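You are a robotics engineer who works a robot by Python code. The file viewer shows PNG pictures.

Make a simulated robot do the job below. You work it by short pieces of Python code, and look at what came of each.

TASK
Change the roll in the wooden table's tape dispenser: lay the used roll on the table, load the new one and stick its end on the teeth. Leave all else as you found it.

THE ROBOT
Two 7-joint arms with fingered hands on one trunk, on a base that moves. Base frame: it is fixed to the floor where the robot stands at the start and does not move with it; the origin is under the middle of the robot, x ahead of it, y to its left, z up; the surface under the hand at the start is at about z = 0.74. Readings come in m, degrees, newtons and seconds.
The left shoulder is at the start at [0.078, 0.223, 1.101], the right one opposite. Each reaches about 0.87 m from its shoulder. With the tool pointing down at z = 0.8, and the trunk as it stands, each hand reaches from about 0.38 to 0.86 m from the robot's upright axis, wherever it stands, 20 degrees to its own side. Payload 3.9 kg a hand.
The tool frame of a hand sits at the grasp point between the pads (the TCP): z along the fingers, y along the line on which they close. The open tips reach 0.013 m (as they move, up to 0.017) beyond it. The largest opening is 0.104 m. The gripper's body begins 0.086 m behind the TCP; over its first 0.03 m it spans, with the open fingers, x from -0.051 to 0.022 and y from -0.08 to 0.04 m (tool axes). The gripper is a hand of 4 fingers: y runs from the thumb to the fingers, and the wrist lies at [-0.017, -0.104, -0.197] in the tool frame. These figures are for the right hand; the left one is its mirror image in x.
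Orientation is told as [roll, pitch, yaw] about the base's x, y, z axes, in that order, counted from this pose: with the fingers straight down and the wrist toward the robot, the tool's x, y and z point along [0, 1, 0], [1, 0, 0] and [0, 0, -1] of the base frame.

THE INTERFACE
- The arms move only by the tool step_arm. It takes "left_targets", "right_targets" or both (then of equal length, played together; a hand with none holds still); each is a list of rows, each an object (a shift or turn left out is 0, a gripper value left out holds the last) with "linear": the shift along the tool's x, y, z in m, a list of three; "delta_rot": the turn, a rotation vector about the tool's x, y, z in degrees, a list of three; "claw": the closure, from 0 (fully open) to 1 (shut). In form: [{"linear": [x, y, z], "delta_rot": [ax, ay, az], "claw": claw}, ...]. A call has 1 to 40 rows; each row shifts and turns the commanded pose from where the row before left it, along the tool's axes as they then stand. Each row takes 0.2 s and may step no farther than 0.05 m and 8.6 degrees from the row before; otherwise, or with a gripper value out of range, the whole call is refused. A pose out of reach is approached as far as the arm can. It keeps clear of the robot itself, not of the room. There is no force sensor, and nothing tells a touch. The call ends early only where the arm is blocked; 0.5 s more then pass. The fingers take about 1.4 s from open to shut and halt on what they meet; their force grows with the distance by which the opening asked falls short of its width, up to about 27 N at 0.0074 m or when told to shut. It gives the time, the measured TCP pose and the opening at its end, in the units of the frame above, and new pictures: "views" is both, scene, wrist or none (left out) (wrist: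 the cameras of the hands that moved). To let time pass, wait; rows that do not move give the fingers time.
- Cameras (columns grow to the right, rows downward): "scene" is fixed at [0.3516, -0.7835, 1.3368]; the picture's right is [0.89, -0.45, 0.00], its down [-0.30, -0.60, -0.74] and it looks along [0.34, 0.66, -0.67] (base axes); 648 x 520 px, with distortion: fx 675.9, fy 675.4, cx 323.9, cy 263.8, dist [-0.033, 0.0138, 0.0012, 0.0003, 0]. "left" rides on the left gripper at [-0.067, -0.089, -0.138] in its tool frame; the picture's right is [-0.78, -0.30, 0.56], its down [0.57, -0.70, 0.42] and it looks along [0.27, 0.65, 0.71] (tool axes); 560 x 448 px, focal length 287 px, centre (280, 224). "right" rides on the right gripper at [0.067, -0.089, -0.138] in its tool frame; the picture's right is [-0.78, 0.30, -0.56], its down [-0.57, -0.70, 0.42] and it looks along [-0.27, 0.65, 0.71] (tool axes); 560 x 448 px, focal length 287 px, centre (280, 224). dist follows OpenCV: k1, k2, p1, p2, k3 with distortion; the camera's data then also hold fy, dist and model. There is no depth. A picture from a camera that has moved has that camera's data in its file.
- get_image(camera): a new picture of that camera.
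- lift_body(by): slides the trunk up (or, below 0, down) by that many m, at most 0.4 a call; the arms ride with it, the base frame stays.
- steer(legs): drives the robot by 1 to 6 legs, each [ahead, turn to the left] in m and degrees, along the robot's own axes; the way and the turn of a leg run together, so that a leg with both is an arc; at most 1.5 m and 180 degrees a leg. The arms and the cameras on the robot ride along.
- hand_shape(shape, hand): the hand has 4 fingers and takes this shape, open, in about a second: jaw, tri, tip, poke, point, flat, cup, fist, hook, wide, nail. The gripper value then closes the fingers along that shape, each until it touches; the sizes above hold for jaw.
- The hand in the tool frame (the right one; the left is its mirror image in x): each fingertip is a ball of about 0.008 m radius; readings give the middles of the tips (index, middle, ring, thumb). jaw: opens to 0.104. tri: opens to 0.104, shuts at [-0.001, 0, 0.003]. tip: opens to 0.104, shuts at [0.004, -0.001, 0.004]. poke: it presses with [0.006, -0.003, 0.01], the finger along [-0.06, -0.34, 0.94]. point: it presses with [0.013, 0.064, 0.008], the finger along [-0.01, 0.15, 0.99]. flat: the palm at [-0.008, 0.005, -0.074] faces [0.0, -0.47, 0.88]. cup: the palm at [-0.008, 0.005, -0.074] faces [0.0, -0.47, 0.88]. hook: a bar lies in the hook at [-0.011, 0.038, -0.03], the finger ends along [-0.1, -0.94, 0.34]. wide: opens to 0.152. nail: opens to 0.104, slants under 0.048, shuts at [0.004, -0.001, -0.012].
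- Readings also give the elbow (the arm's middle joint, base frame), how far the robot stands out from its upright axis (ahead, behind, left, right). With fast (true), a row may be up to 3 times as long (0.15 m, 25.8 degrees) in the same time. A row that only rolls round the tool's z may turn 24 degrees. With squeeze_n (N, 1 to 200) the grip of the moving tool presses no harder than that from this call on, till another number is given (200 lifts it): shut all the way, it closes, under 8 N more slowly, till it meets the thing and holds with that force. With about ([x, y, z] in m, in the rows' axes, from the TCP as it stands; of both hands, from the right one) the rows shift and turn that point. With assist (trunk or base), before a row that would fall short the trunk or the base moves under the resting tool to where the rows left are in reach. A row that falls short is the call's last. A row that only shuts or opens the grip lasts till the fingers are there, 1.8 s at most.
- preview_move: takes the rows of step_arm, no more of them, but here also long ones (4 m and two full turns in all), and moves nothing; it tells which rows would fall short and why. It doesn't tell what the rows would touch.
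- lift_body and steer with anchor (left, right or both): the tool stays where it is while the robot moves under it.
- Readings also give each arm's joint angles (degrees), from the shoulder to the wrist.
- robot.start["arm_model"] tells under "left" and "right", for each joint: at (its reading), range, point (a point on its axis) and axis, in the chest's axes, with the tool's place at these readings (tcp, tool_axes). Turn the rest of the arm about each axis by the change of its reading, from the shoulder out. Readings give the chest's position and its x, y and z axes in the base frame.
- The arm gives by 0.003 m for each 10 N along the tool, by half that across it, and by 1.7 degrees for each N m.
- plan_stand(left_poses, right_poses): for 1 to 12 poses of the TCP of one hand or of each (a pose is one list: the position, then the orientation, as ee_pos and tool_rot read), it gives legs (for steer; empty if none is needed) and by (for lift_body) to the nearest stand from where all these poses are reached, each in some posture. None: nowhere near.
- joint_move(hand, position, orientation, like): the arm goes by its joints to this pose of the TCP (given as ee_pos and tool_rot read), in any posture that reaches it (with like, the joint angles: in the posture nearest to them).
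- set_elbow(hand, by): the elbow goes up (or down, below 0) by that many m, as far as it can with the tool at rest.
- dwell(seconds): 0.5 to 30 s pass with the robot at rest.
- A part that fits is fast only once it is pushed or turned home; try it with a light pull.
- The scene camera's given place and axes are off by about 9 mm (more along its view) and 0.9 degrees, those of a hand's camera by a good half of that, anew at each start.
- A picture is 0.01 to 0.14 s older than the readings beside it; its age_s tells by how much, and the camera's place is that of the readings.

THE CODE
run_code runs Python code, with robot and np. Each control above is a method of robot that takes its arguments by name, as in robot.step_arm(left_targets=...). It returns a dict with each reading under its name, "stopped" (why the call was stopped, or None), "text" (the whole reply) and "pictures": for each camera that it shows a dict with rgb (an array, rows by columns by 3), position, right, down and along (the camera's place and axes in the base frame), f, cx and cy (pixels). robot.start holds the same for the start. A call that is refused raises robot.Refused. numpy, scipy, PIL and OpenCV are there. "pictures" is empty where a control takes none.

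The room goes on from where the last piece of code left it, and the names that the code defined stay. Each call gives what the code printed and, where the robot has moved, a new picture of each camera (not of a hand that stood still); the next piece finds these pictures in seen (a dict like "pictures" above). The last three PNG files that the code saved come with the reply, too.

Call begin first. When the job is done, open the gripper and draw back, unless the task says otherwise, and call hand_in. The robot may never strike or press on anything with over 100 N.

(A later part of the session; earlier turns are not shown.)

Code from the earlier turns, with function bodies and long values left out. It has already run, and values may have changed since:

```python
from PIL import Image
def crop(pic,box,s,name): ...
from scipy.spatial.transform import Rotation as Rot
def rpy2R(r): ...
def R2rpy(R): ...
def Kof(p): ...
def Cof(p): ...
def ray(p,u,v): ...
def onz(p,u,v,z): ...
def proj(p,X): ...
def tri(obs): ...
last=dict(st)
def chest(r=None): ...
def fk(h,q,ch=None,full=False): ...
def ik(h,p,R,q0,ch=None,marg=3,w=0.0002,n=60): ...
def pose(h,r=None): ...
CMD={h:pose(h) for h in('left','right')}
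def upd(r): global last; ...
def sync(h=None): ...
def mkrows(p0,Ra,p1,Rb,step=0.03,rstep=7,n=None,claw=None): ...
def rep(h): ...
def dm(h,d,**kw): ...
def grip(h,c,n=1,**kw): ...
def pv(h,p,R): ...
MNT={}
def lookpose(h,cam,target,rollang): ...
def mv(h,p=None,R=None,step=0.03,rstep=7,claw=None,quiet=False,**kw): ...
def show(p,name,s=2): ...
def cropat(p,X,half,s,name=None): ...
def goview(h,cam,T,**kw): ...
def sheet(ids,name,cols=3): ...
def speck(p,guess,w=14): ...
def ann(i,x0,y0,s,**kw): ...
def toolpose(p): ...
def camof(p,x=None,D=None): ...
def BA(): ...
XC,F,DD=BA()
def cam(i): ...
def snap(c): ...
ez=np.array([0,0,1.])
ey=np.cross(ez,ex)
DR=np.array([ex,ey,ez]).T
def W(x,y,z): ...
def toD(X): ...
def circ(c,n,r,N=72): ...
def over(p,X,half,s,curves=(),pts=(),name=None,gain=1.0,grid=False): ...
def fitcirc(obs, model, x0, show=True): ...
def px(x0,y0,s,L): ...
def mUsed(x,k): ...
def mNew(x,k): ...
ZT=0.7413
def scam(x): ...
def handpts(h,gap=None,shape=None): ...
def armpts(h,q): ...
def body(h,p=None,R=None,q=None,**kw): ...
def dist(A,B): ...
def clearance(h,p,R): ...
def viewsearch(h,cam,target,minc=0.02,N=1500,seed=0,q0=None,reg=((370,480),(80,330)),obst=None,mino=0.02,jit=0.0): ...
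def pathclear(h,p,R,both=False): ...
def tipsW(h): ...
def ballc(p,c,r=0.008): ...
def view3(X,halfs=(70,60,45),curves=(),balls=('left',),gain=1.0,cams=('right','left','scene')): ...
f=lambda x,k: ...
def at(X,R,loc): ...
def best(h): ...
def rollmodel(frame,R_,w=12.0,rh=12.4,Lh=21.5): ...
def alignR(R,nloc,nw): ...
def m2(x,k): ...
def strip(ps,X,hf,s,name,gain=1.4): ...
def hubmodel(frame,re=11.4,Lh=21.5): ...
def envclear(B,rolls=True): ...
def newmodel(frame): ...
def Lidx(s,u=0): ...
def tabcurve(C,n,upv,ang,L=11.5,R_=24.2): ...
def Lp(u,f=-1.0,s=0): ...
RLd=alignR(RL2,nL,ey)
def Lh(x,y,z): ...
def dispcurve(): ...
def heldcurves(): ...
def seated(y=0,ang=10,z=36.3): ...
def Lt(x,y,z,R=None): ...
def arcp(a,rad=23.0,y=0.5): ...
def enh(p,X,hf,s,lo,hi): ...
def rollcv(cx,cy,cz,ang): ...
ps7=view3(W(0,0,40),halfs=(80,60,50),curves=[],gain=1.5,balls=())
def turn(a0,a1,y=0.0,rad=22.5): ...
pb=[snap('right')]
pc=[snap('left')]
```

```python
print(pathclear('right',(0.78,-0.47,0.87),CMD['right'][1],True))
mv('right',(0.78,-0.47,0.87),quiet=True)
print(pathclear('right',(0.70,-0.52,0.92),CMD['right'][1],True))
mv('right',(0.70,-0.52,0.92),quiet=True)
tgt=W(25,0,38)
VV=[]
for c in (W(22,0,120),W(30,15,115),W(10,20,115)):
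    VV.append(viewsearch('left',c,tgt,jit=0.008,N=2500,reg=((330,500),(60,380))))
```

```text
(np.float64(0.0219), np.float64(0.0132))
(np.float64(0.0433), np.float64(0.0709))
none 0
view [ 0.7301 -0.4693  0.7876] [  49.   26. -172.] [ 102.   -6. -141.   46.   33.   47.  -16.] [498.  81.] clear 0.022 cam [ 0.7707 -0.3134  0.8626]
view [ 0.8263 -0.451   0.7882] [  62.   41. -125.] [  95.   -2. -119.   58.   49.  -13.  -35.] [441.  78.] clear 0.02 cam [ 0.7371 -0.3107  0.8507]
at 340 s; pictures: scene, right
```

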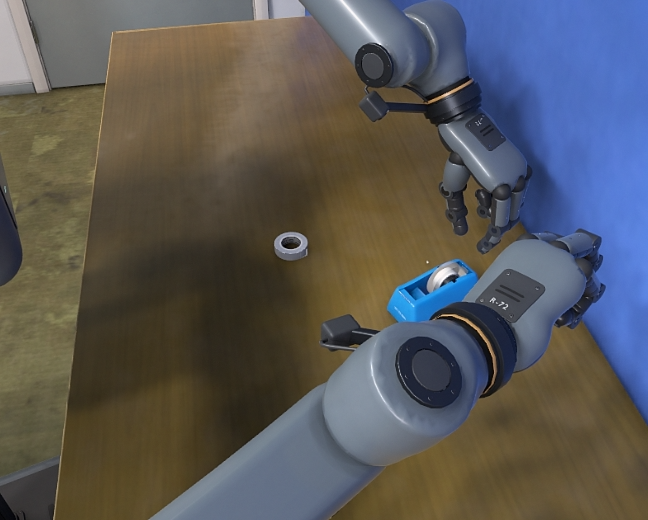

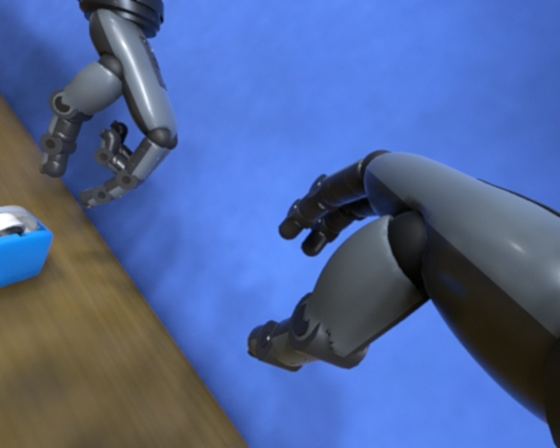

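```python
pL=Lt(-20,110,150);print(pathclear('left',pL,RLd,True))
mv('left',pL,RLd,quiet=True)
VV=[]
for c in (W(20,-10,110),W(20,-25,105),W(5,-15,105)):
    VV.append(viewsearch('right',c,tgt,jit=0.008,N=3000,reg=((330,520),(60,400))))
```

```text
(np.float64(0.0227), np.float64(0.1267))
none 0
none 0
none 0
at 342 s; pictures: scene, left
```

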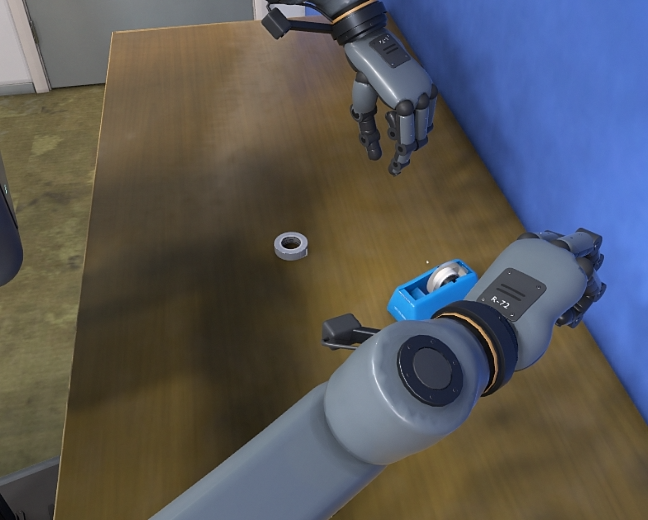

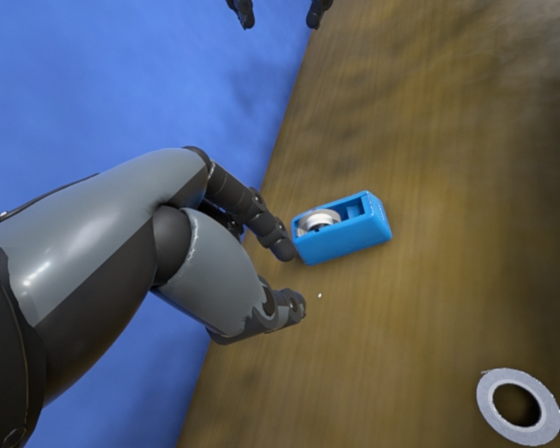

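```python
upd(robot.hand_shape(shape='poke',hand='right'))
print(last['right_fingertips'],last['right_finger_gap'])
pk=snap('right');sk=snap('scene')
upd(robot.hand_shape(shape='point',hand='right'))
print(last['right_fingertips'],last['right_finger_gap'])
pp_=snap('right');sp=snap('scene');lp=snap('left')
Image.fromarray(np.vstack([np.hstack([pk['rgb'],pp_['rgb']]),np.hstack([sk['rgb'][60:508,88:648],sp['rgb'][60:508,88:648]])])).save('a.png')
_hp=handpts
def handpts(h,gap=None,shape=None):
    shape=shape or last[h+'_shape']
    if shape!='point': return _hp(h,gap,shape)
    L=[]
    def chain(a,b,r0,r1,n=3):
        for t in np.linspace(0,1,n): L.append((np.array(a)*(1-t)+np.array(b)*t,r0*(1-t)+r1*t))
    chain([0.013,0.062,0.0],[0.013,0.052,-0.045],.0085,.012,6);chain([0.013,0.052,-0.045],[0.012,0.02,-0.085],.012,.014,4)
    for x0,x1 in((-0.011,-0.011),(-0.031,-0.035)):
        chain([x0,-0.004,-0.047],[x1,0.028,-0.05],.009,.012);chain([x1,0.028,-0.05],[x1,0.02,-0.085],.012,.014)
    chain([0,-0.015,-0.035],[0,-0.05,-0.09],.013,.02,5)
    L+=[([-0.014,-0.01,-0.105],.033),([-0.014,-0.04,-0.125],.035),([-0.016,-0.07,-0.15],.04),([-0.017,-0.104,-0.197],.052),([0.067,-0.089,-0.143],.02)]
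    c=np.array([l[0] for l in L],float);r=np.array([l[1] for l in L])
    if h=='left': c[:,0]*=-1
    return c,r
VV=[]
for c in (W(20,-10,125),W(20,-25,120),W(5,-15,120)):
    VV.append(viewsearch('right',c,tgt,jit=0.008,N=3000,reg=((330,520),(60,400))))
```

```text
[[0.0074, -0.002, 0.0015], [-0.011, -0.0027, -0.0443], [-0.0309, -0.0061, -0.0492], [0.0166, 0.0017, -0.0338]] 0.0001
[[0.0132, 0.0632, 0.0011], [-0.0111, -0.008, -0.0499], [-0.0304, -0.01, -0.0573], [0.02, 0.0319, -0.0261]] 0.0001
none 0
none 0
view [ 0.8591 -0.2668  0.7649] [ -9. -15.  73.] [ 51.  44. -53.  78.  98. -41. -53.] [ 56. 387.] clear 0.027 cam [ 0.7391 -0.354   0.8627]
at 345 s; pictures: scene, right, a.png
```

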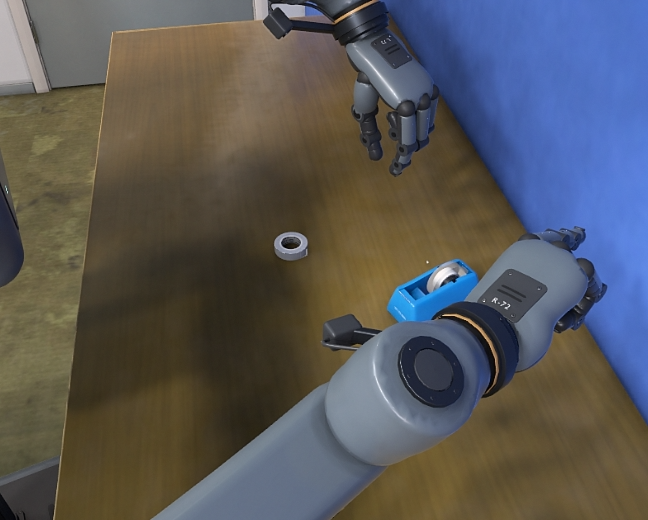

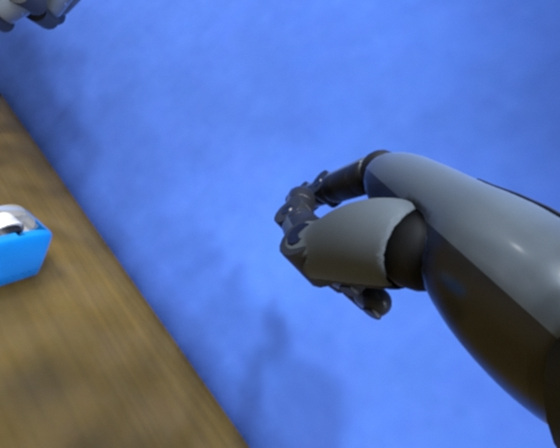

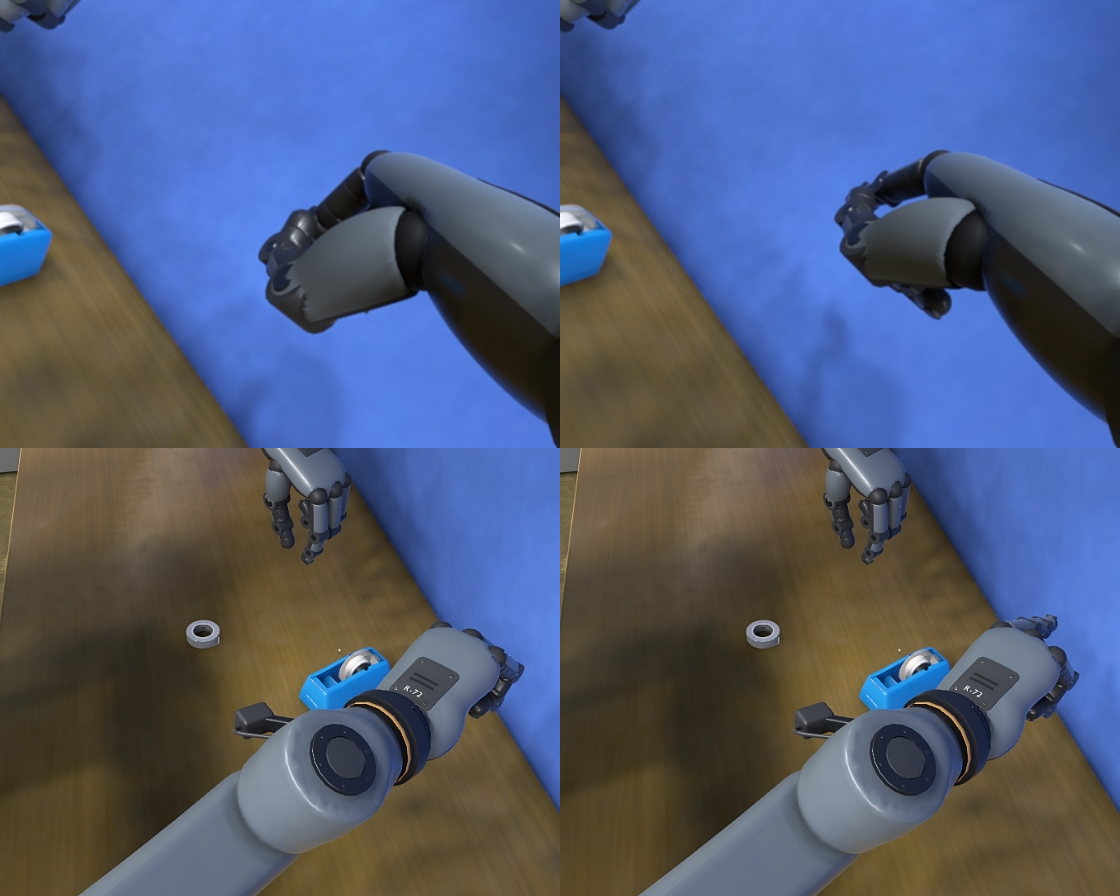

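```python
def handpts(h,gap=None,shape=None):
    shape=shape or last[h+'_shape']
    if shape not in('point','poke'): return _hp(h,gap,shape)
    L=[]
    def chain(a,b,r0,r1,n=3):
        for t in np.linspace(0,1,n): L.append((np.array(a)*(1-t)+np.array(b)*t,r0*(1-t)+r1*t))
    if shape=='point':
        chain([0.013,0.063,0.001],[0.013,0.052,-0.045],.0085,.012,6);chain([0.013,0.052,-0.045],[0.012,0.02,-0.085],.012,.014,4)
        chain([0.02,0.032,-0.026],[0.015,-0.01,-0.045],.009,.014,4);chain([0.015,-0.01,-0.045],[0,-0.04,-0.09],.014,.02,4)
    else:
        chain([0.0074,-0.002,0.0015],[0.01,0.022,-0.04],.0085,.012,6);chain([0.01,0.022,-0.04],[0.012,0.02,-0.085],.012,.014,4)
        chain([0.0166,0.002,-0.034],[0.012,-0.035,-0.045],.009,.014,4);chain([0.012,-0.035,-0.045],[0,-0.04,-0.09],.014,.02,4)
    for x0,x1 in((-0.011,-0.011),(-0.031,-0.035)):
        chain([x0,-0.006,-0.047],[x1,0.028,-0.05],.009,.012);chain([x1,0.028,-0.05],[x1,0.02,-0.085],.012,.014)
    L+=[([-0.014,-0.01,-0.105],.033),([-0.014,-0.04,-0.125],.035),([-0.016,-0.07,-0.15],.04),([-0.017,-0.104,-0.197],.052),([0.067,-0.089,-0.143],.02)]
    c=np.array([l[0] for l in L],float);r=np.array([l[1] for l in L])
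    if h=='left': c[:,0]*=-1
    return c,r
def Lbody(x,y,z,R=None):
    R=RLd if R is None else R
    p=Lt(x,y,z,R);q,e=ik('left',p,R,last['left_joint angles']);return body('left',p,R,q,gap=0.02,shape='tip')
def cat(*Bs): return np.vstack([b[0] for b in Bs]),np.concatenate([b[1] for b in Bs])
OB=cat(Lbody(-10,0,58),Lbody(10,0,58),Lbody(0,0,80))
upd(robot.hand_shape(shape='poke',hand='right'))
VV=[]
for c in (W(10,-70,130),W(0,-60,120),W(-20,-60,120),W(25,-80,140)):
    VV.append(viewsearch('right',c,tgt,jit=0.012,N=3000,reg=((330,520),(60,400)),obst=OB,mino=0.015))
```

```text
none 0
none 0
none 0
none 0
at 347 s; pictures: scene
```

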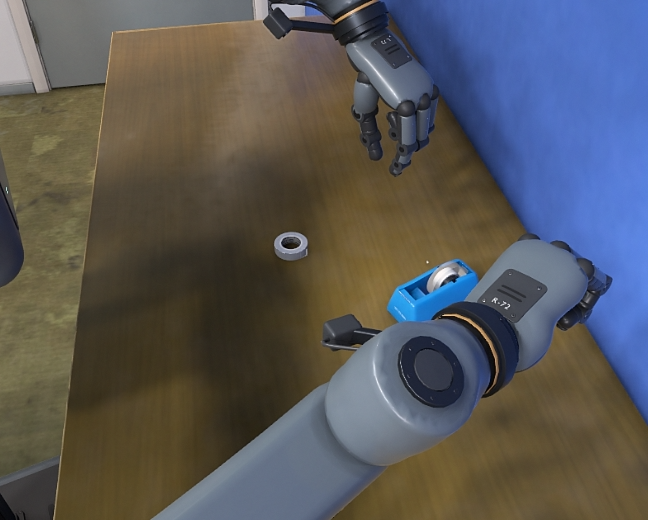

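```python
TIPL={'point':np.array([0.013,0.063,0.001]),'poke':np.array([0.0074,-0.002,0.0015])}
OB=cat(Lbody(-10,0,60),Lbody(-4,0,62),Lbody(-40,0,60))
def brakesearch(shape,X,N=4000,seed=1,obst=OB):
    rng=np.random.default_rng(seed);hp=handpts('right',shape=shape);out=[]
    for i in range(N):
        rpy=[rng.uniform(-70,70),rng.uniform(-70,50),rng.uniform(-20,150)]
        R=rpy2R(rpy);p=X-R@TIPL[shape];B=(p+hp[0]@R.T,hp[1])
        e=envclear((B[0][3:],B[1][3:]));o=dist((B[0][2:],B[1][2:]),obst)
        if e<0.004 or o<0.004: continue
        out.append((min(e,o),e,o,p,R,rpy))
    out.sort(key=lambda t:-t[0]);res=[]
    q0=np.array(last['right_joint angles'])
    for m,e,o,p,R,rpy in out[:150]:
        q,err=ik('right',p,R,q0,marg=6)
        if err>1e-3: continue
        A=armpts('right',q)
        if envclear(A)<0.02 or dist(A,obst)<0.02: continue
        res.append((m,e,o,p,R,q,rpy))
    print(shape,len(out),len(res))
    for m,e,o,p,R,q,rpy in res[:12]: print(round(e,4),round(o,4),np.round(rpy),q.round(0),'cam',toD(p+R@MNT['right'][0]).round(0),'z',(R[:,2]@DR).round(2),'y',(R[:,1]@DR).round(2))
    return res
XB=W(23.3,0,57.8)
r1=brakesearch('point',XB);r2=brakesearch('poke',XB)
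```

```text
point 0 0
poke 0 0
at 347 s; pictures: none, as the robot has not moved
```

```python
def envclear2(B):
    Wc,r=B;d=Wc[:,2]-r-ZT
    l=(Wc-W(-18,0,24))@DR;q=np.maximum(np.abs(l)-[0.057,0.022,0.0245],0)
    d2=np.linalg.norm(q,axis=1)-r
    wall=0.965-(Wc[:,:2]@[0.957,-0.29])-r
    return min(d.min(),d2.min(),wall.min())
def lean(a): return Rot.from_rotvec(-ey*np.radians(a)).as_matrix()@RLd
for a in(0,20,35):
    R=lean(a);print(a,(R[:,2]@DR).round(2),R2rpy(R).round(0),[ (q.round(0),round(e,4)) for q,e in [ik('left',Lt(x,0,60,R),R,last['left_joint angles']) for x in(-5,-70)]])
def brakesearch(shape,X,obst,N=5000,seed=1,show=8):
    rng=np.random.default_rng(seed);hp=handpts('right',shape=shape);out=[]
    for i in range(N):
        rpy=[rng.uniform(-80,80),rng.uniform(-80,50),rng.uniform(-20,150)]
        R=rpy2R(rpy);p=X-R@TIPL[shape];B=(p+hp[0]@R.T,hp[1])
        e=envclear2((B[0][2:],B[1][2:]));o=dist((B[0][1:],B[1][1:]),obst)
        if e<0.001 or o<0.001: continue
        out.append((min(e*2,o),e,o,p,R,rpy))
    out.sort(key=lambda t:-t[0]);res=[]
    q0=np.array(last['right_joint angles'])
    for m,e,o,p,R,rpy in out[:120]:
        q,err=ik('right',p,R,q0,marg=6)
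        if err>1e-3: continue
        A=armpts('right',q)
        if envclear2(A)<0.02 or dist(A,obst)<0.02: continue
        res.append((m,e,o,p,R,q,rpy))
    print(shape,len(out),len(res))
    for m,e,o,p,R,q,rpy in res[:show]: print(round(e,4),round(o,4),np.round(rpy),q.round(0),'cam',toD(p+R@MNT['right'][0]).round(0),'z',(R[:,2]@DR).round(2),'y',(R[:,1]@DR).round(2))
    return res
BR={}
for a in (0,20,35):
    R=lean(a);ob=cat(Lbody(-8,0,61,R),Lbody(-40,0,60,R))
    print('lean',a)
    for s in('point','poke'): BR[a,s]=brakesearch(s,XB,ob,show=5)
```

```text
0 [ 0.   -0.02 -1.  ] [ -0.  -1. -69.] [(array([ 113.,   18., -121.,   88.,  119.,   -8.,    6.]), np.float64(0.0)), (array([ 129.,    9., -130.,   99.,  143.,    5.,   -0.]), np.float64(0.0))]
20 [ 0.34 -0.02 -0.94] [ 19.  -7. -70.] [(array([ 83.,  30., -99.,  98.,  31., -34.,  47.]), np.float64(0.0)), (array([  83.,   31., -100.,  109.,   23.,  -42.,   57.]), np.float64(0.0))]
35 [ 0.57 -0.02 -0.82] [ 34. -10. -72.] [(array([ 140.,  -11., -144.,   97.,  161.,   31.,  -16.]), np.float64(0.0354)), (array([ 154.,  -20., -141.,  106.,  161.,   36.,   -1.]), np.float64(0.0457))]
lean 0
point 27 4
0.0116 0.0033 [  9. -36.  75.] [ 32.  48. -26.  68. 129. -75. -81.] cam [ -76. -186.   88.] z [ 0.05  0.59 -0.8 ] y [0.27 0.77 0.58]
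0.0125 0.0025 [ 10. -31.  74.] [ 29.  45. -19.  72. 118. -77. -74.] cam [ -76. -183.  104.] z [ 0.01  0.54 -0.84] y [0.3  0.8  0.52]
0.0098 0.0024 [ 27. -37.  60.] [ 41.  54. -71.  54.  -6.  72.  78.] cam [ -85. -182.   85.] z [-0.07  0.7  -0.71] y [0.46 0.65 0.6 ]
0.0112 0.0013 [ 24. -32.  62.] [ 40.  57. -68.  58. -13.  68.  82.] cam [ -84. -179.  102.] z [-0.08  0.63 -0.77] y [0.46 0.71 0.54]
poke 39 15
0.0091 0.0083 [ 66. -13.  32.] [ 47.  52. -79.  55.   3.  66. 119.] cam [ -28. -142.  147.] z [-0.33  0.86 -0.4 ] y [0.87 0.44 0.23]
0.0092 0.0081 [ 65. -12.  33.] [ 52.  54. -88.  57.   9.  65. 117.] cam [ -26. -140.  151.] z [-0.34  0.84 -0.42] y [0.87 0.46 0.21]
0.01 0.0051 [ 64. -15.  29.] [ 38.  52. -64.  59.  -9.  61. 121.] cam [ -42. -137.  146.] z [-0.26  0.87 -0.43] y [0.88 0.39 0.27]
0.0076 0.0047 [69. -8. 24.] [ 38.  53. -65.  61.  -7.  58. 129.] cam [ -36. -136.  151.] z [-0.26  0.9  -0.35] y [0.94 0.33 0.14]
0.009 0.0045 [63. -8. 30.] [ 49.  57. -83.  62.   2.  59. 123.] cam [ -28. -132.  161.] z [-0.32  0.83 -0.45] y [0.9  0.42 0.14]
lean 20
point 128 26
0.0089 0.0055 [-11. -44.  91.] [ 42.  52. -71.  50.  -4.  75.  48.] cam [ -71. -191.   44.] z [ 0.24  0.66 -0.71] y [0.05 0.72 0.69]
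0.0099 0.0049 [-13. -40.  91.] [ 41.  55. -68.  55.  -9.  70.  49.] cam [ -72. -190.   57.] z [ 0.26  0.61 -0.75] y [0.05 0.77 0.64]
0.0047 0.0047 [78. 22. 31.] [ 58.  67. -99.  70.   3.  65. 152.] cam [ -21. -160.  191.] z [-0.5   0.84 -0.2 ] y [ 0.83  0.41 -0.37]
0.0117 0.0046 [-14. -34.  93.] [ 43.  58. -70.  60. -12.  66.  50.] cam [ -70. -191.   74.] z [ 0.26  0.53 -0.8 ] y [0.03 0.83 0.56]
0.0116 0.0045 [  9. -36.  75.] [ 32.  48. -26.  68. 129. -75. -81.] cam [ -76. -186.   88.] z [ 0.05  0.59 -0.8 ] y [0.27 0.77 0.58]
poke 200 30
0.0092 0.0117 [ 65. -12.  33.] [ 52.  54. -88.  57.   9.  65. 117.] cam [ -26. -140.  151.] z [-0.34  0.84 -0.42] y [0.87 0.46 0.21]
0.0091 0.0114 [ 66. -13.  32.] [ 47.  52. -79.  55.   3.  66. 119.] cam [ -28. -142.  147.] z [-0.33  0.86 -0.4 ] y [0.87 0.44 0.23]
0.0125 0.0106 [ 58. -28.  37.] [ 39.  47. -62.  51.  -9.  71. 107.] cam [ -47. -145.  127.] z [-0.23  0.85 -0.47] y [0.75 0.46 0.47]
0.009 0.0094 [63. -8. 30.] [ 49.  57. -83.  62.   2.  59. 123.] cam [ -28. -132.  161.] z [-0.32  0.83 -0.45] y [0.9  0.42 0.14]
0.0043 0.0087 [-28.  40. -17.] [  70.   36.  -71.   74.   71. -103.   51.] cam [ 64. 111. 187.] z [-0.71 -0.21 -0.67] y [ 0.71 -0.29 -0.65]
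lean 35
point 273 15
0.0171 0.0136 [  7.  33. 118.] [ 72.  43. -66.  56. -93.  92.  92.] cam [ 10. -59. 262.] z [ 0.09 -0.54 -0.83] y [-0.33  0.77 -0.54]
0.0164 0.0119 [ 11.  37. 132.] [ 75.  39. -70.  55. -96.  94.  84.] cam [ 22. -41. 267.] z [ 0.2  -0.59 -0.78] y [-0.48  0.64 -0.6 ]
0.0171 0.0116 [ 12.  31. 144.] [ 76.  36. -71.  48. -93.  95.  68.] cam [ 49. -54. 262.] z [ 0.25 -0.48 -0.84] y [-0.65  0.56 -0.52]
0.0178 0.0109 [  4.  26. 104.] [ 65.  47. -58.  60. -91.  89. 100.] cam [-10. -80. 253.] z [ 0.01 -0.45 -0.9 ] y [-0.14  0.89 -0.44]
0.0168 0.0106 [  8.  35. 128.] [ 74.  42. -70.  57. -93.  91.  85.] cam [ 17. -53. 264.] z [ 0.2  -0.55 -0.81] y [-0.45  0.68 -0.58]
poke 488 31
0.0131 0.0137 [40. -3. 42.] [  68.   62. -101.   69.   -6.   51.  121.] cam [-24. -92. 199.] z [-0.37  0.54 -0.76] y [0.8  0.6  0.04]
0.0092 0.0137 [ 65. -12.  33.] [ 52.  54. -88.  57.   9.  65. 117.] cam [ -26. -140.  151.] z [-0.34  0.84 -0.42] y [0.87 0.46 0.21]
0.0091 0.0133 [ 66. -13.  32.] [ 47.  52. -79.  55.   3.  66. 119.] cam [ -28. -142.  147.] z [-0.33  0.86 -0.4 ] y [0.87 0.44 0.23]
0.0091 0.013 [ 15.  29. 100.] [ 71.  37. -70.  49. -85.  90. 112.] cam [  3.  -6. 232.] z [-0.22 -0.48 -0.85] y [-0.07  0.87 -0.48]
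0.008 0.013 [-21.  29. -16.] [  60.   41.  -62.   89.   57. -101.   59.] cam [ 40. 106. 196.] z [-0.55 -0.17 -0.82] y [ 0.81 -0.31 -0.49]
at 347 s; pictures: none, as the robot has not moved
```

```python
OB=cat(Lbody(-10,0,58),Lbody(10,0,58),Lbody(0,0,80))
VV=[]
for c in (W(-30,-130,150),W(-50,-110,140),W(-60,-90,140),W(-20,-150,160)):
    VV.append(viewsearch('right',c,W(15,0,48),jit=0.015,N=2500,reg=((340,520),(80,380)),obst=OB,mino=0.015,minc=0.018))
```

```text
view [ 0.6659 -0.298   0.8406] [-61.  37. 170.] [ 30.  70. -44. 101. -60.  65. -12.] [ 83. 264.] clear 0.025 cam [ 0.7031 -0.4606  0.9017]
view [ 0.824  -0.3945  0.7694] [ 54. -20. -11.] [ 14.  53. -40.  90.  24.   6.  79.] [ 97. 355.] clear 0.018 cam [ 0.6823 -0.4399  0.8665]
view [ 0.8014 -0.4199  0.7754] [ 50. -12. -20.] [  3.  47. -23. 103.  30. -18.  69.] [ 96. 363.] clear 0.03 cam [ 0.6707 -0.439   0.8942]
view [ 0.8634 -0.381   0.8893] [-49. -23.  98.] [ 44.  66. -59.  78.  -9.  39.  31.] [46. 81.] clear 0.022 cam [ 0.7303 -0.4986  0.8902]
at 347 s; pictures: none, as the robot has not moved
```

```python
p,R=VV[2]
print(pathclear('right',p+[-0.02,-0.03,0.06],R,True))
mv('right',p+[-0.02,-0.03,0.06],R,quiet=True)
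print(pathclear('right',p,R,True))
mv('right',p,R)
pr=snap('right')
over(pr,W(10,0,42),60,8,[tabcurve(W(1,0,36),ey,ez,-100)],name='a.png',gain=1.4)
```

```text
(np.float64(0.0518), np.float64(0.1879))
(np.float64(0.0297), np.float64(0.1596))
right pos [ 0.7988 -0.4197  0.772 ] rot [50.1, -11.6, -20.0] gap 0.0001 err mm [-2.6  0.2 -3.4] deg [ 0.3  0.3 -0. ] q [3.4, 49.8, -25.8, 102.8, 25.3, -15.9, 76.4] t 350.1
a.png id 266 box (44, 312, 164, 432) scale 8
at 350 s; pictures: scene, right, a.png
```

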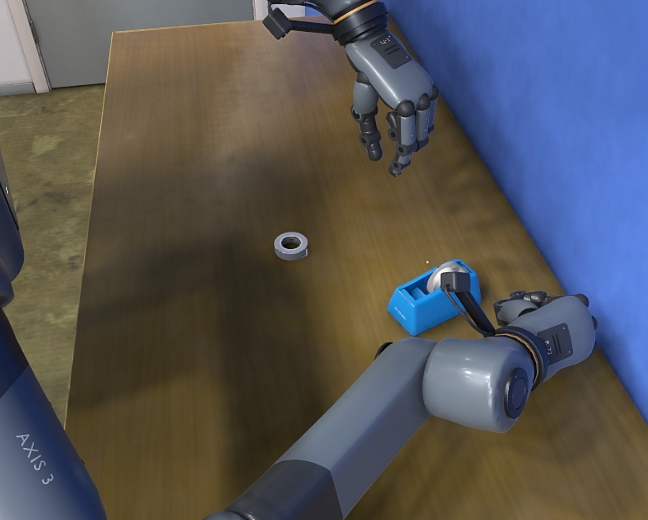

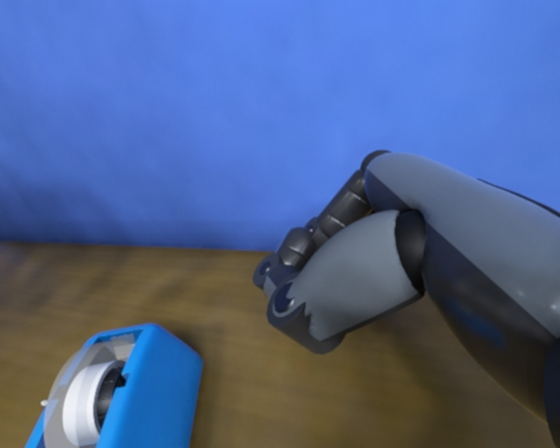

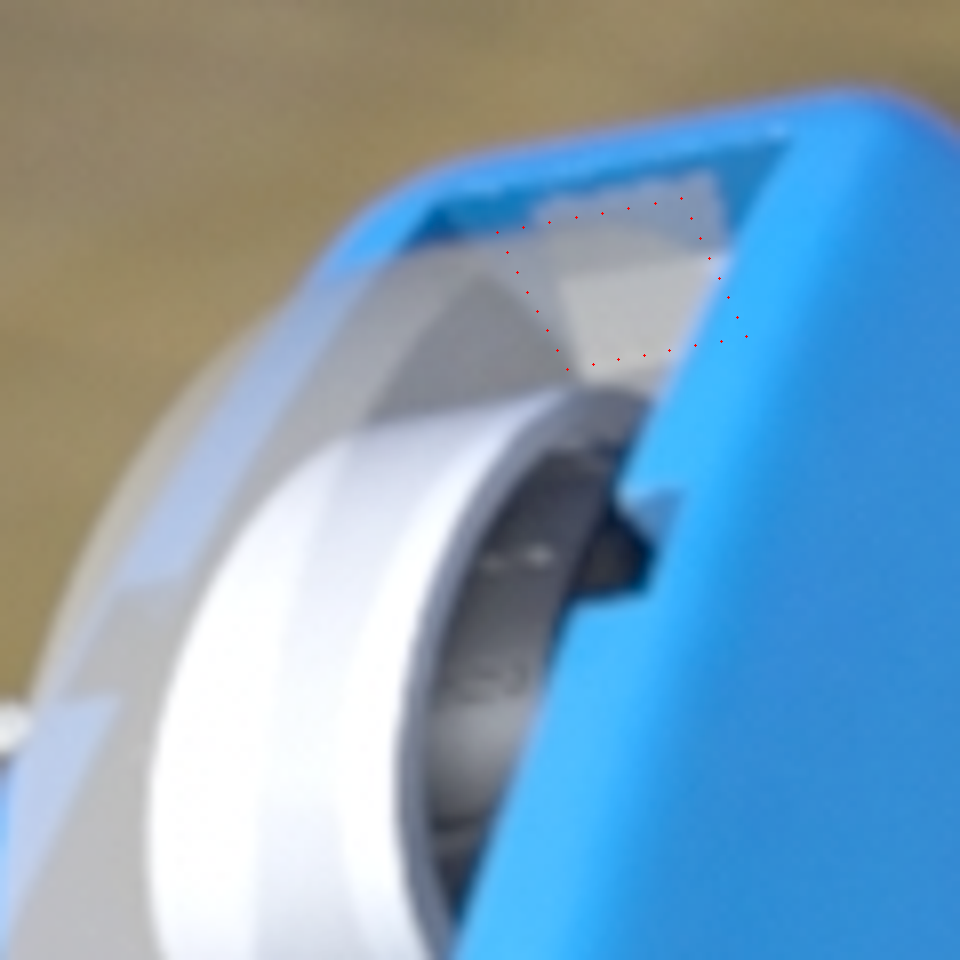

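```python
def uv(box,s,u,v): return (box[0]+u/s,box[1]+v/s)
bl,br=(311,254),(44,312)
pairs={'end-y':((160,460),(712,172)),'end+y':((185,640),(532,208)),'mid-y':((200,460),(725,255)),'mid+y':((218,638),(555,277)),'root+y':((328,660),(578,375)),'wBR':((128,345),(793,138)),'wBL':((178,705),(440,205))}
for k,(a,b) in pairs.items():
    try:
        r=tri([(cam(259),uv(bl,12,*a)),(cam(266),uv(br,8,*b))])
        print(k,r if not isinstance(r,np.ndarray) else toD(r).round(1))
    except Exception as e: print(e);break
print({k:toD(v).round(1) for k,v in F.items()})
```

```text
not enough values to unpack (expected 3, got 2)
{'sLb': array([ 2.8, 15.6, 48.2]), 'sLf': array([-2.9, 15.6, 48. ]), 'sRb': array([  3.1, -15.7,  48.1]), 'sRf': array([ -2.9, -15.5,  48.3]), 'sp': array([28.1, 67. ,  1.3]), 'wBL': array([28.7, 11.8, 45.6]), 'wBR': array([ 28.7, -11.8,  46. ]), 'wFL': array([-53.9,  11.4,  43. ]), 'wFR': array([-53.8, -11.4,  42.8])}
at 350 s; pictures: none, as the robot has not moved
```

```python
for k,(a,b) in pairs.items():
    X_,e=tri([(cam(259),*uv(bl,12,*a)),(cam(266),*uv(br,8,*b))]);print(k,toD(X_).round(1),e)
over(cam(266),W(26,0,38),22,22,[],name='a.png',gain=1.0)
over(cam(259),W(26,0,38),16,30,[],name='b.png',gain=1.0)
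```

```text
end-y [30.1 -5.7 41.1] [[-0.4, -0.1], [-0.2, 0.5]]
end+y [29.8  6.  41.4] [[-0.1, -0.0], [-0.1, 0.2]]
mid-y [28.  -6.1 37.2] [[1.0, 0.3], [0.6, -1.6]]
mid+y [28.5  5.4 37.4] [[1.0, 0.3], [0.7, -1.6]]
root+y [24.9  5.7 31. ] [[-0.0, -0.0], [-0.0, 0.1]]
wBR [ 29.8 -12.5  43.6] [[0.1, 0.0], [0.1, -0.1]]
wBL [29.6 10.6 43.8] [[0.3, 0.1], [0.2, -0.4]]
a.png id 266 box (100, 325, 144, 369) scale 22
b.png id 259 box (316, 283, 348, 315) scale 30
at 350 s; pictures: a.png, b.png
```

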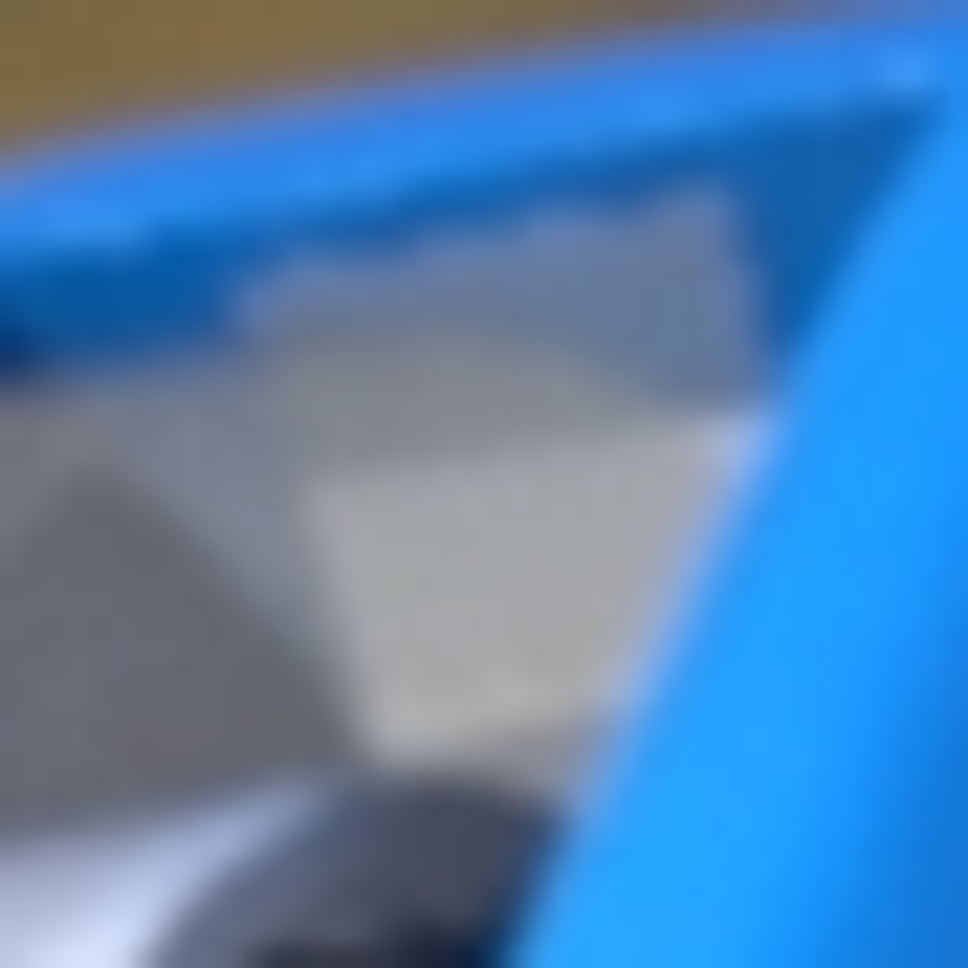

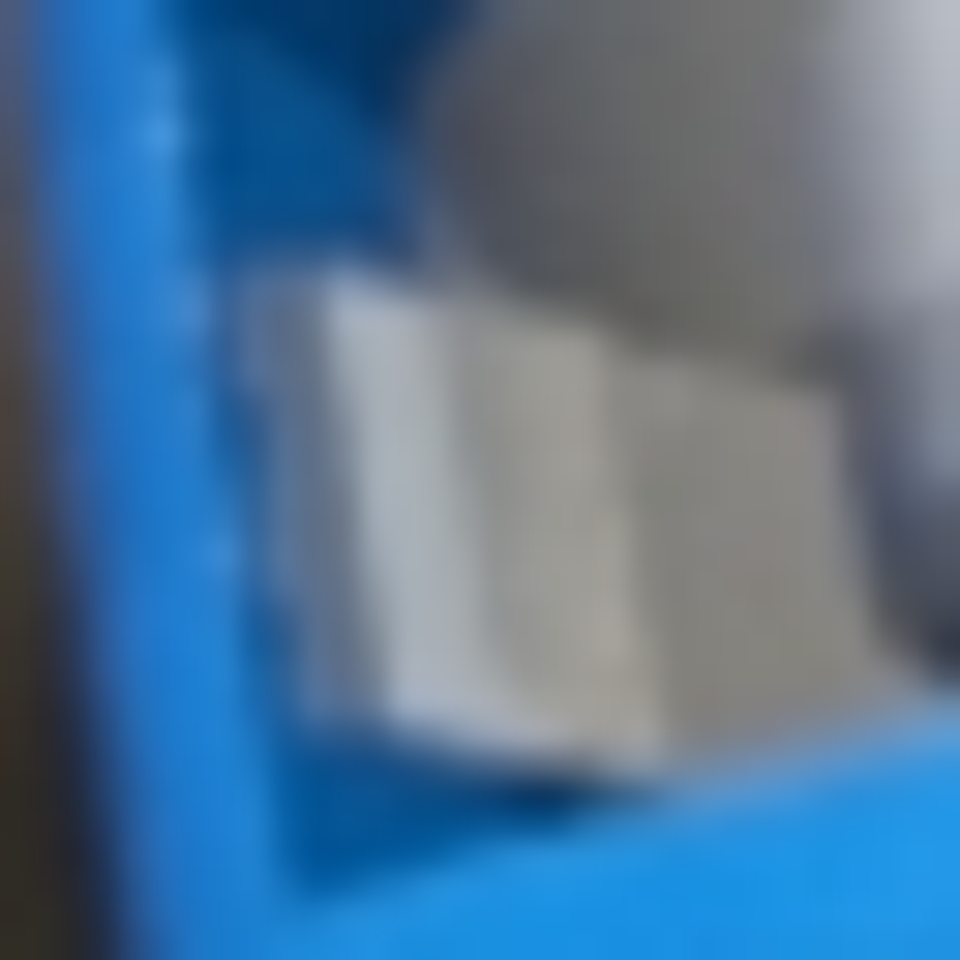

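```python
print(pathclear('left',Lt(0,0,90),RLd,True))
mv('left',Lt(0,0,90),RLd,step=0.02,quiet=True)
grip('left',0.80,n=1)
mv('left',arcp(-10,22.5,0)+[0,0,0.008],RLd,step=0.008,quiet=True)
mv('left',arcp(-10,22.5,0),RLd,step=0.004,quiet=True)
pb=[snap('right')]
grip('left',1.0,n=1,squeeze_n=1.5)
pb.append(snap('right'))
for a in (0,8,16,24):
    mv('left',arcp(a,22.5,0),RLd,step=0.004,quiet=True);pb.append(snap('right'))
strip([pb[0:3],pb[3:6]],W(15,0,45),(50,)*3,(5,)*3,'a.png',gain=1.4)
```

```text
(np.float64(0.0207), np.float64(0.0567))
left gap 0.0185 tips [[-0.0074, 0.0164, 0.0055], [0.0116, -0.0027, -0.0472], [0.0298, -0.0073, -0.0539], [0.0005, -0.0197, 0.0026]] None
left gap 0.0089 tips [[-0.0084, 0.0102, 0.0039], [0.0112, -0.0027, -0.0483], [0.0302, -0.0068, -0.0559], [-0.0001, -0.0138, 0.0034]] None
at 359 s; pictures: scene, left, a.png
```

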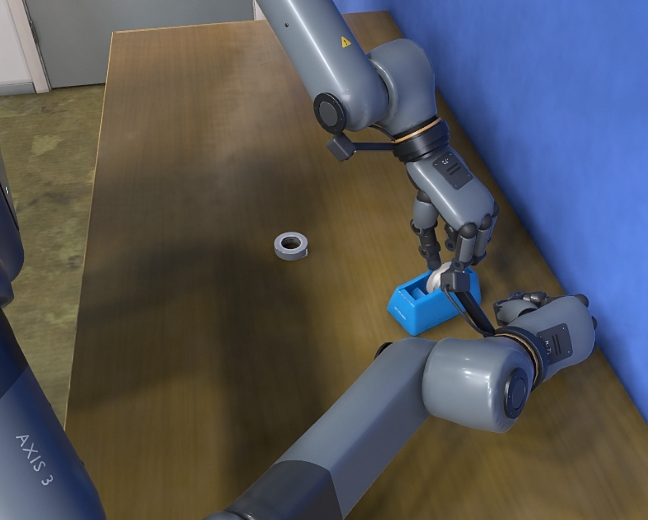

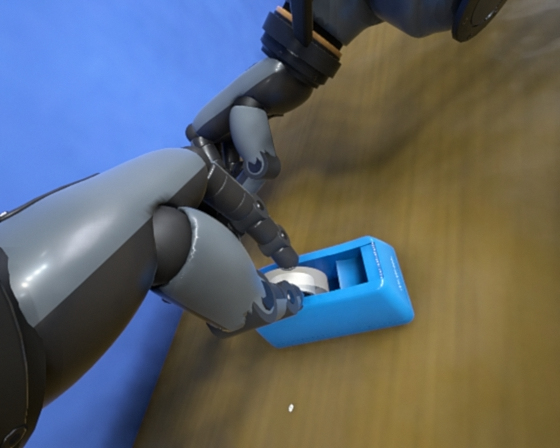

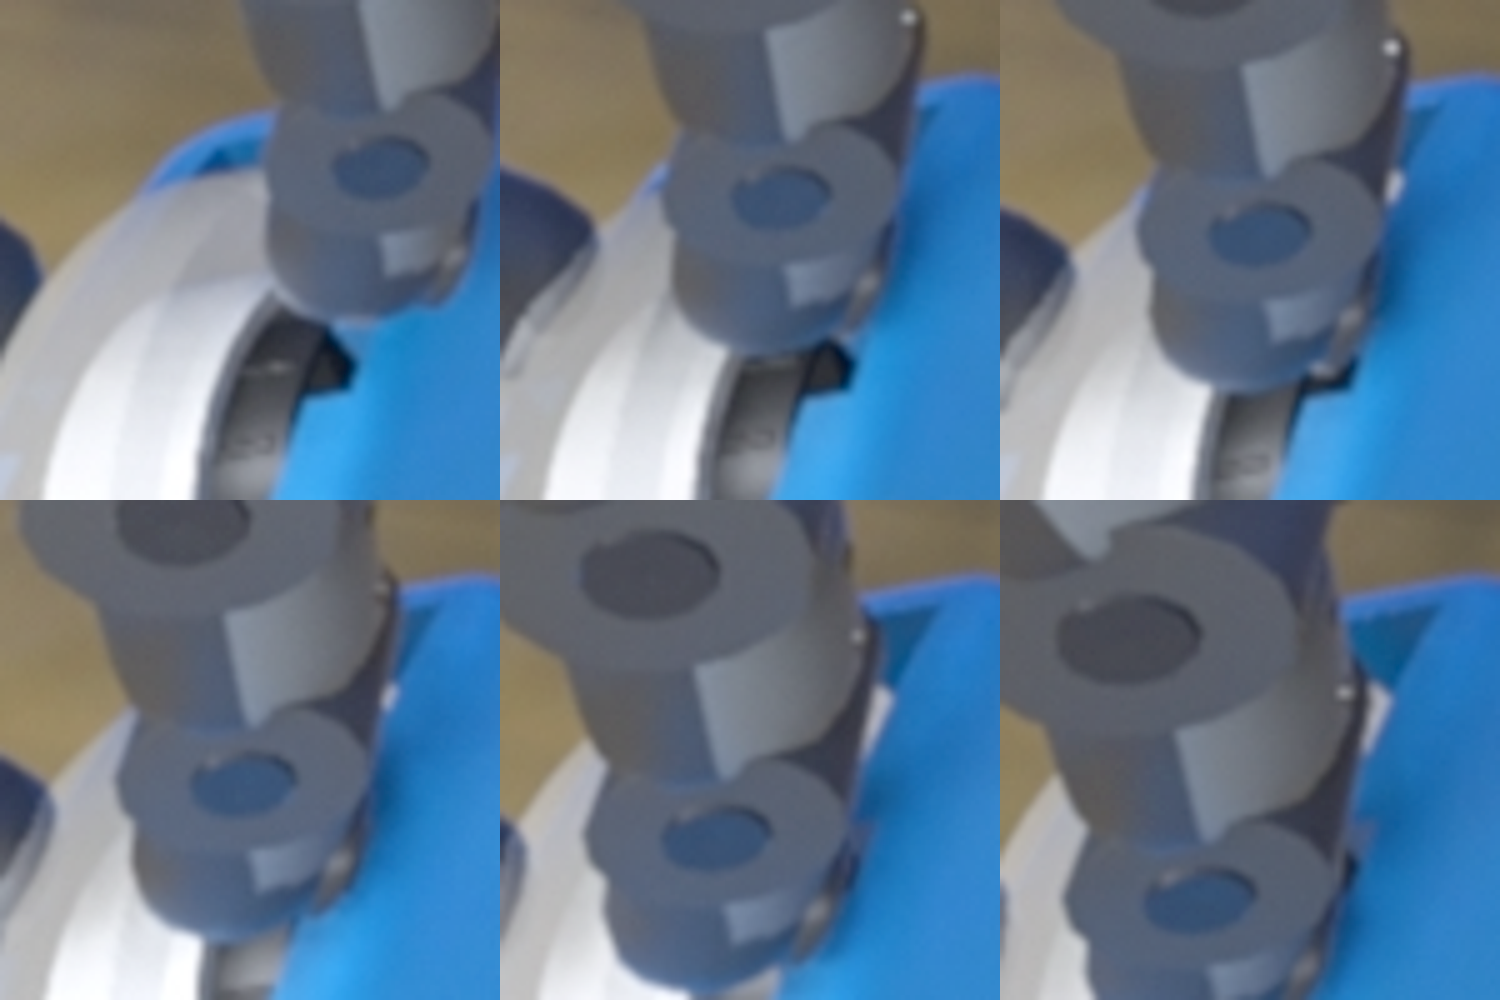

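```python
p,R=CMD['right'];R2=Rot.from_rotvec([0,0,np.radians(30)]).as_matrix()@R;p2=p+[0.012,0,0.003]
print(pathclear('right',p2,R2,True),toD(p2+R2@MNT['right'][0]),ik('right',p2,R2,last['right_joint angles']))
if min(pathclear('right',p2,R2,True))>0.012: mv('right',p2,R2)
pr=snap('right')
over(pr,W(15,0,45),45,10,[tabcurve(W(1,0,36),ey,ez,-100)],name='a.png',gain=1.4)
```

```text
(np.float64(-0.001), np.float64(0.0514)) [ -38.6 -162.2  157.2] (array([ 44.9066,  67.8032, -79.6234,  74.1136,  14.0777,  34.1683,
       108.9929]), np.float64(1.2352160871727594e-05))
a.png id 273 box (60, 313, 150, 403) scale 10
at 359 s; pictures: a.png
```

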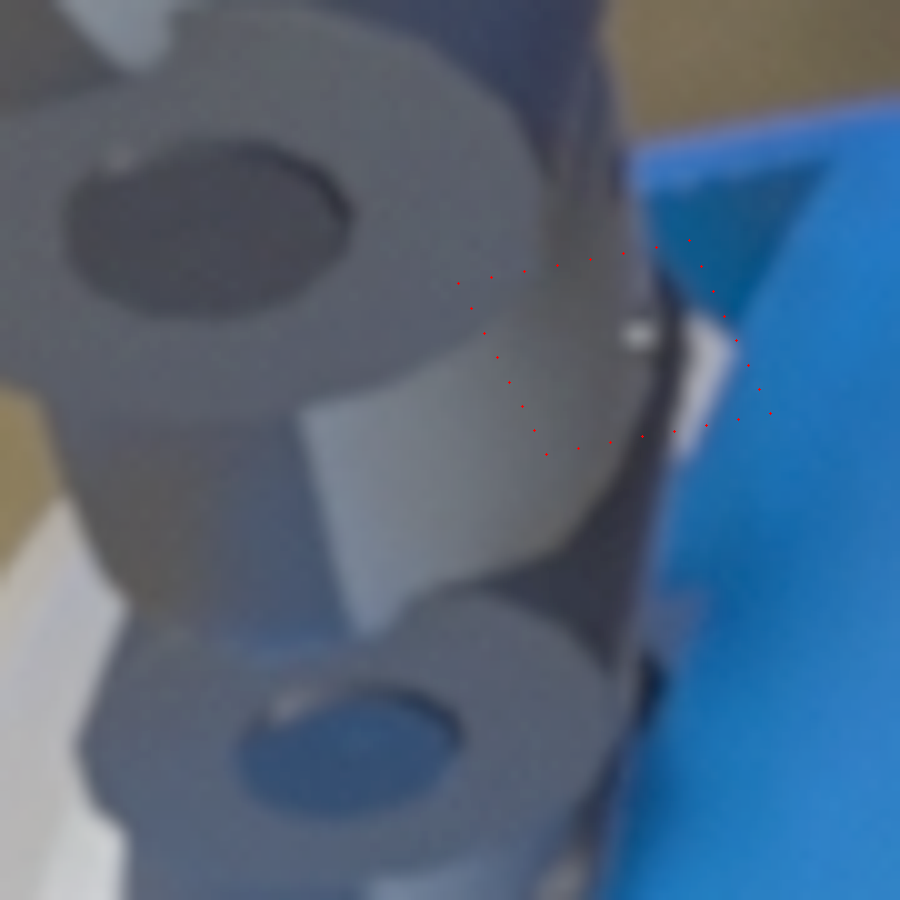

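```python
for d in ([0,0,0.003],[-0.01,0,0.003],[-0.015,0.01,0.003],[-0.02,0.01,0.003]):
    for a in (20,30):
        R2=Rot.from_rotvec([0,0,np.radians(a)]).as_matrix()@R;p2=p+d
        print(d,a,pathclear('right',p2,R2,True),toD(p2+R2@MNT['right'][0]).round(0))
R2=Rot.from_rotvec([0,0,np.radians(28)]).as_matrix()@R;p2=p+[-0.012,0.005,0.003]
print(pathclear('right',p2,R2,True))
if min(pathclear('right',p2,R2,True))>0.012: mv('right',p2,R2)
pr=snap('right')
over(pr,W(15,0,45),45,10,[tabcurve(W(1,0,36),ey,ez,-66)],name='a.png',gain=1.4)
```

```text
[0, 0, 0.003] 20 (np.float64(0.0215), np.float64(0.0514)) [ -62. -141.  157.]
[0, 0, 0.003] 30 (np.float64(0.0104), np.float64(0.0514)) [ -50. -161.  157.]
[-0.01, 0, 0.003] 20 (np.float64(0.0297), np.float64(0.0514)) [ -72. -140.  157.]
[-0.01, 0, 0.003] 30 (np.float64(0.02), np.float64(0.0514)) [ -60. -160.  157.]
[-0.015, 0.01, 0.003] 20 (np.float64(0.0297), np.float64(0.0514)) [ -76. -130.  157.]
[-0.015, 0.01, 0.003] 30 (np.float64(0.0277), np.float64(0.0514)) [ -65. -150.  157.]
[-0.02, 0.01, 0.003] 20 (np.float64(0.0297), np.float64(0.0514)) [ -81. -129.  157.]
[-0.02, 0.01, 0.003] 30 (np.float64(0.0297), np.float64(0.0514)) [ -70. -150.  157.]
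(np.float64(0.0259), np.float64(0.0514))
right pos [ 0.7867 -0.4147  0.7757] rot [50.1, -11.6, 8.0] gap 0.0001 err mm [-2.7  0.2 -2.7] deg [ 0.1  0.4 -0. ] q [48.4, 74.2, -88.0, 87.1, 31.8, 28.3, 94.3] t 360.5
a.png id 274 box (106, 238, 196, 328) scale 10
at 361 s; pictures: scene, right, a.png
```

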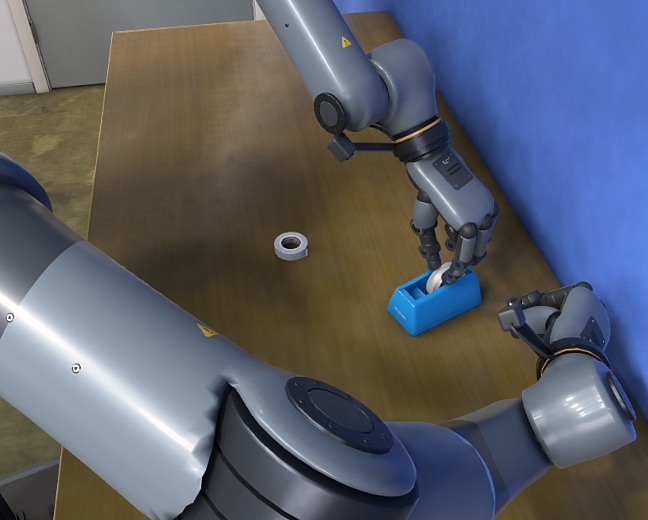

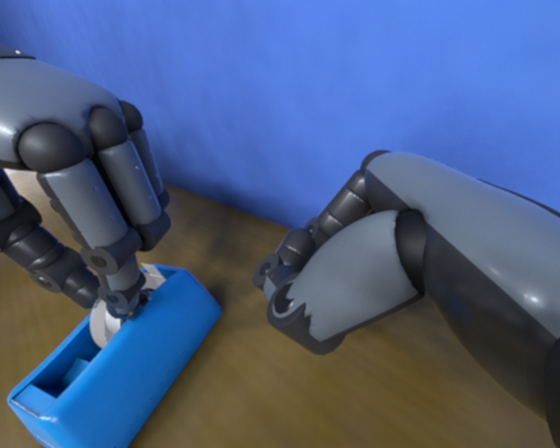

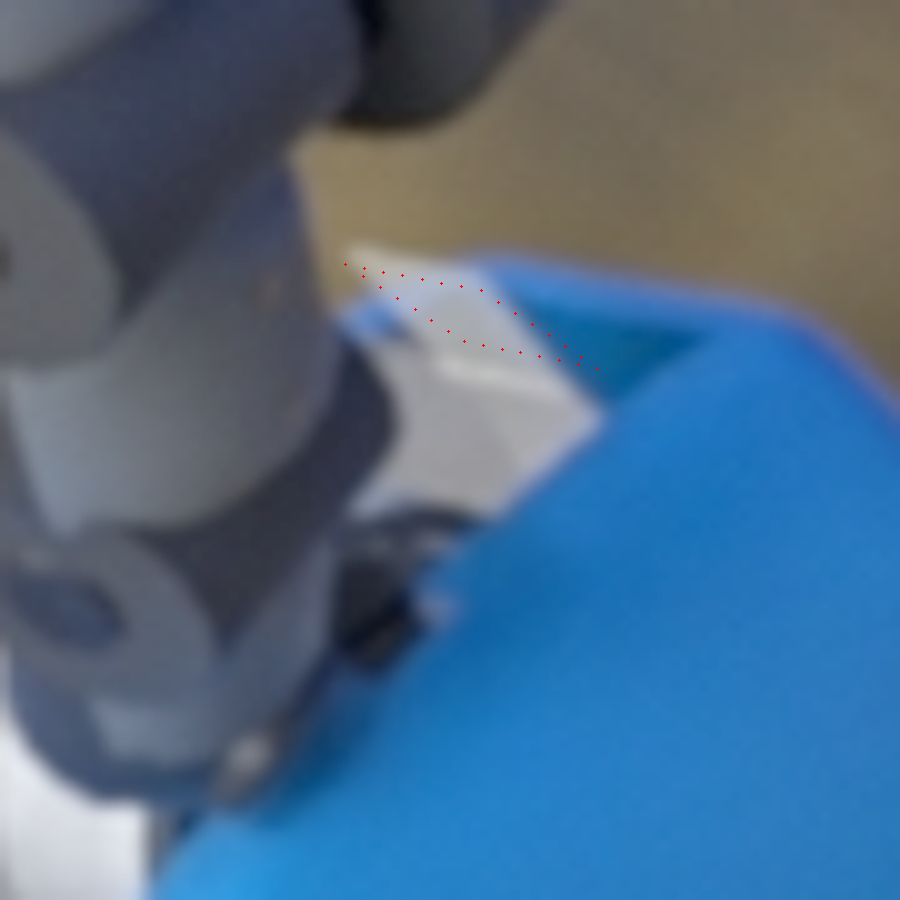

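```python
pb=[snap('right')]
grip('left',0.88,n=1);pb.append(snap('right'))
upd(robot.dwell(seconds=0.5));pb.append(snap('right'))
grip('left',0.84,n=1);pb.append(snap('right'))
upd(robot.dwell(seconds=0.5));pb.append(snap('right'))
upd(robot.dwell(seconds=1.5));pb.append(snap('right'))
strip([pb[0:3],pb[3:6]],W(15,0,48),(35,)*3,(7,)*3,'a.png',gain=1.4)
```

```text
left gap 0.0103 tips [[-0.0078, 0.0113, 0.004], [0.0106, -0.0025, -0.049], [0.0303, -0.0074, -0.0564], [0.0, -0.0161, 0.0035]] None
left gap 0.0142 tips [[-0.0082, 0.0145, 0.0039], [0.0106, -0.0025, -0.049], [0.0303, -0.0074, -0.0564], [0.0002, -0.0174, 0.0027]] None
at 364 s; pictures: scene, left, a.png
```

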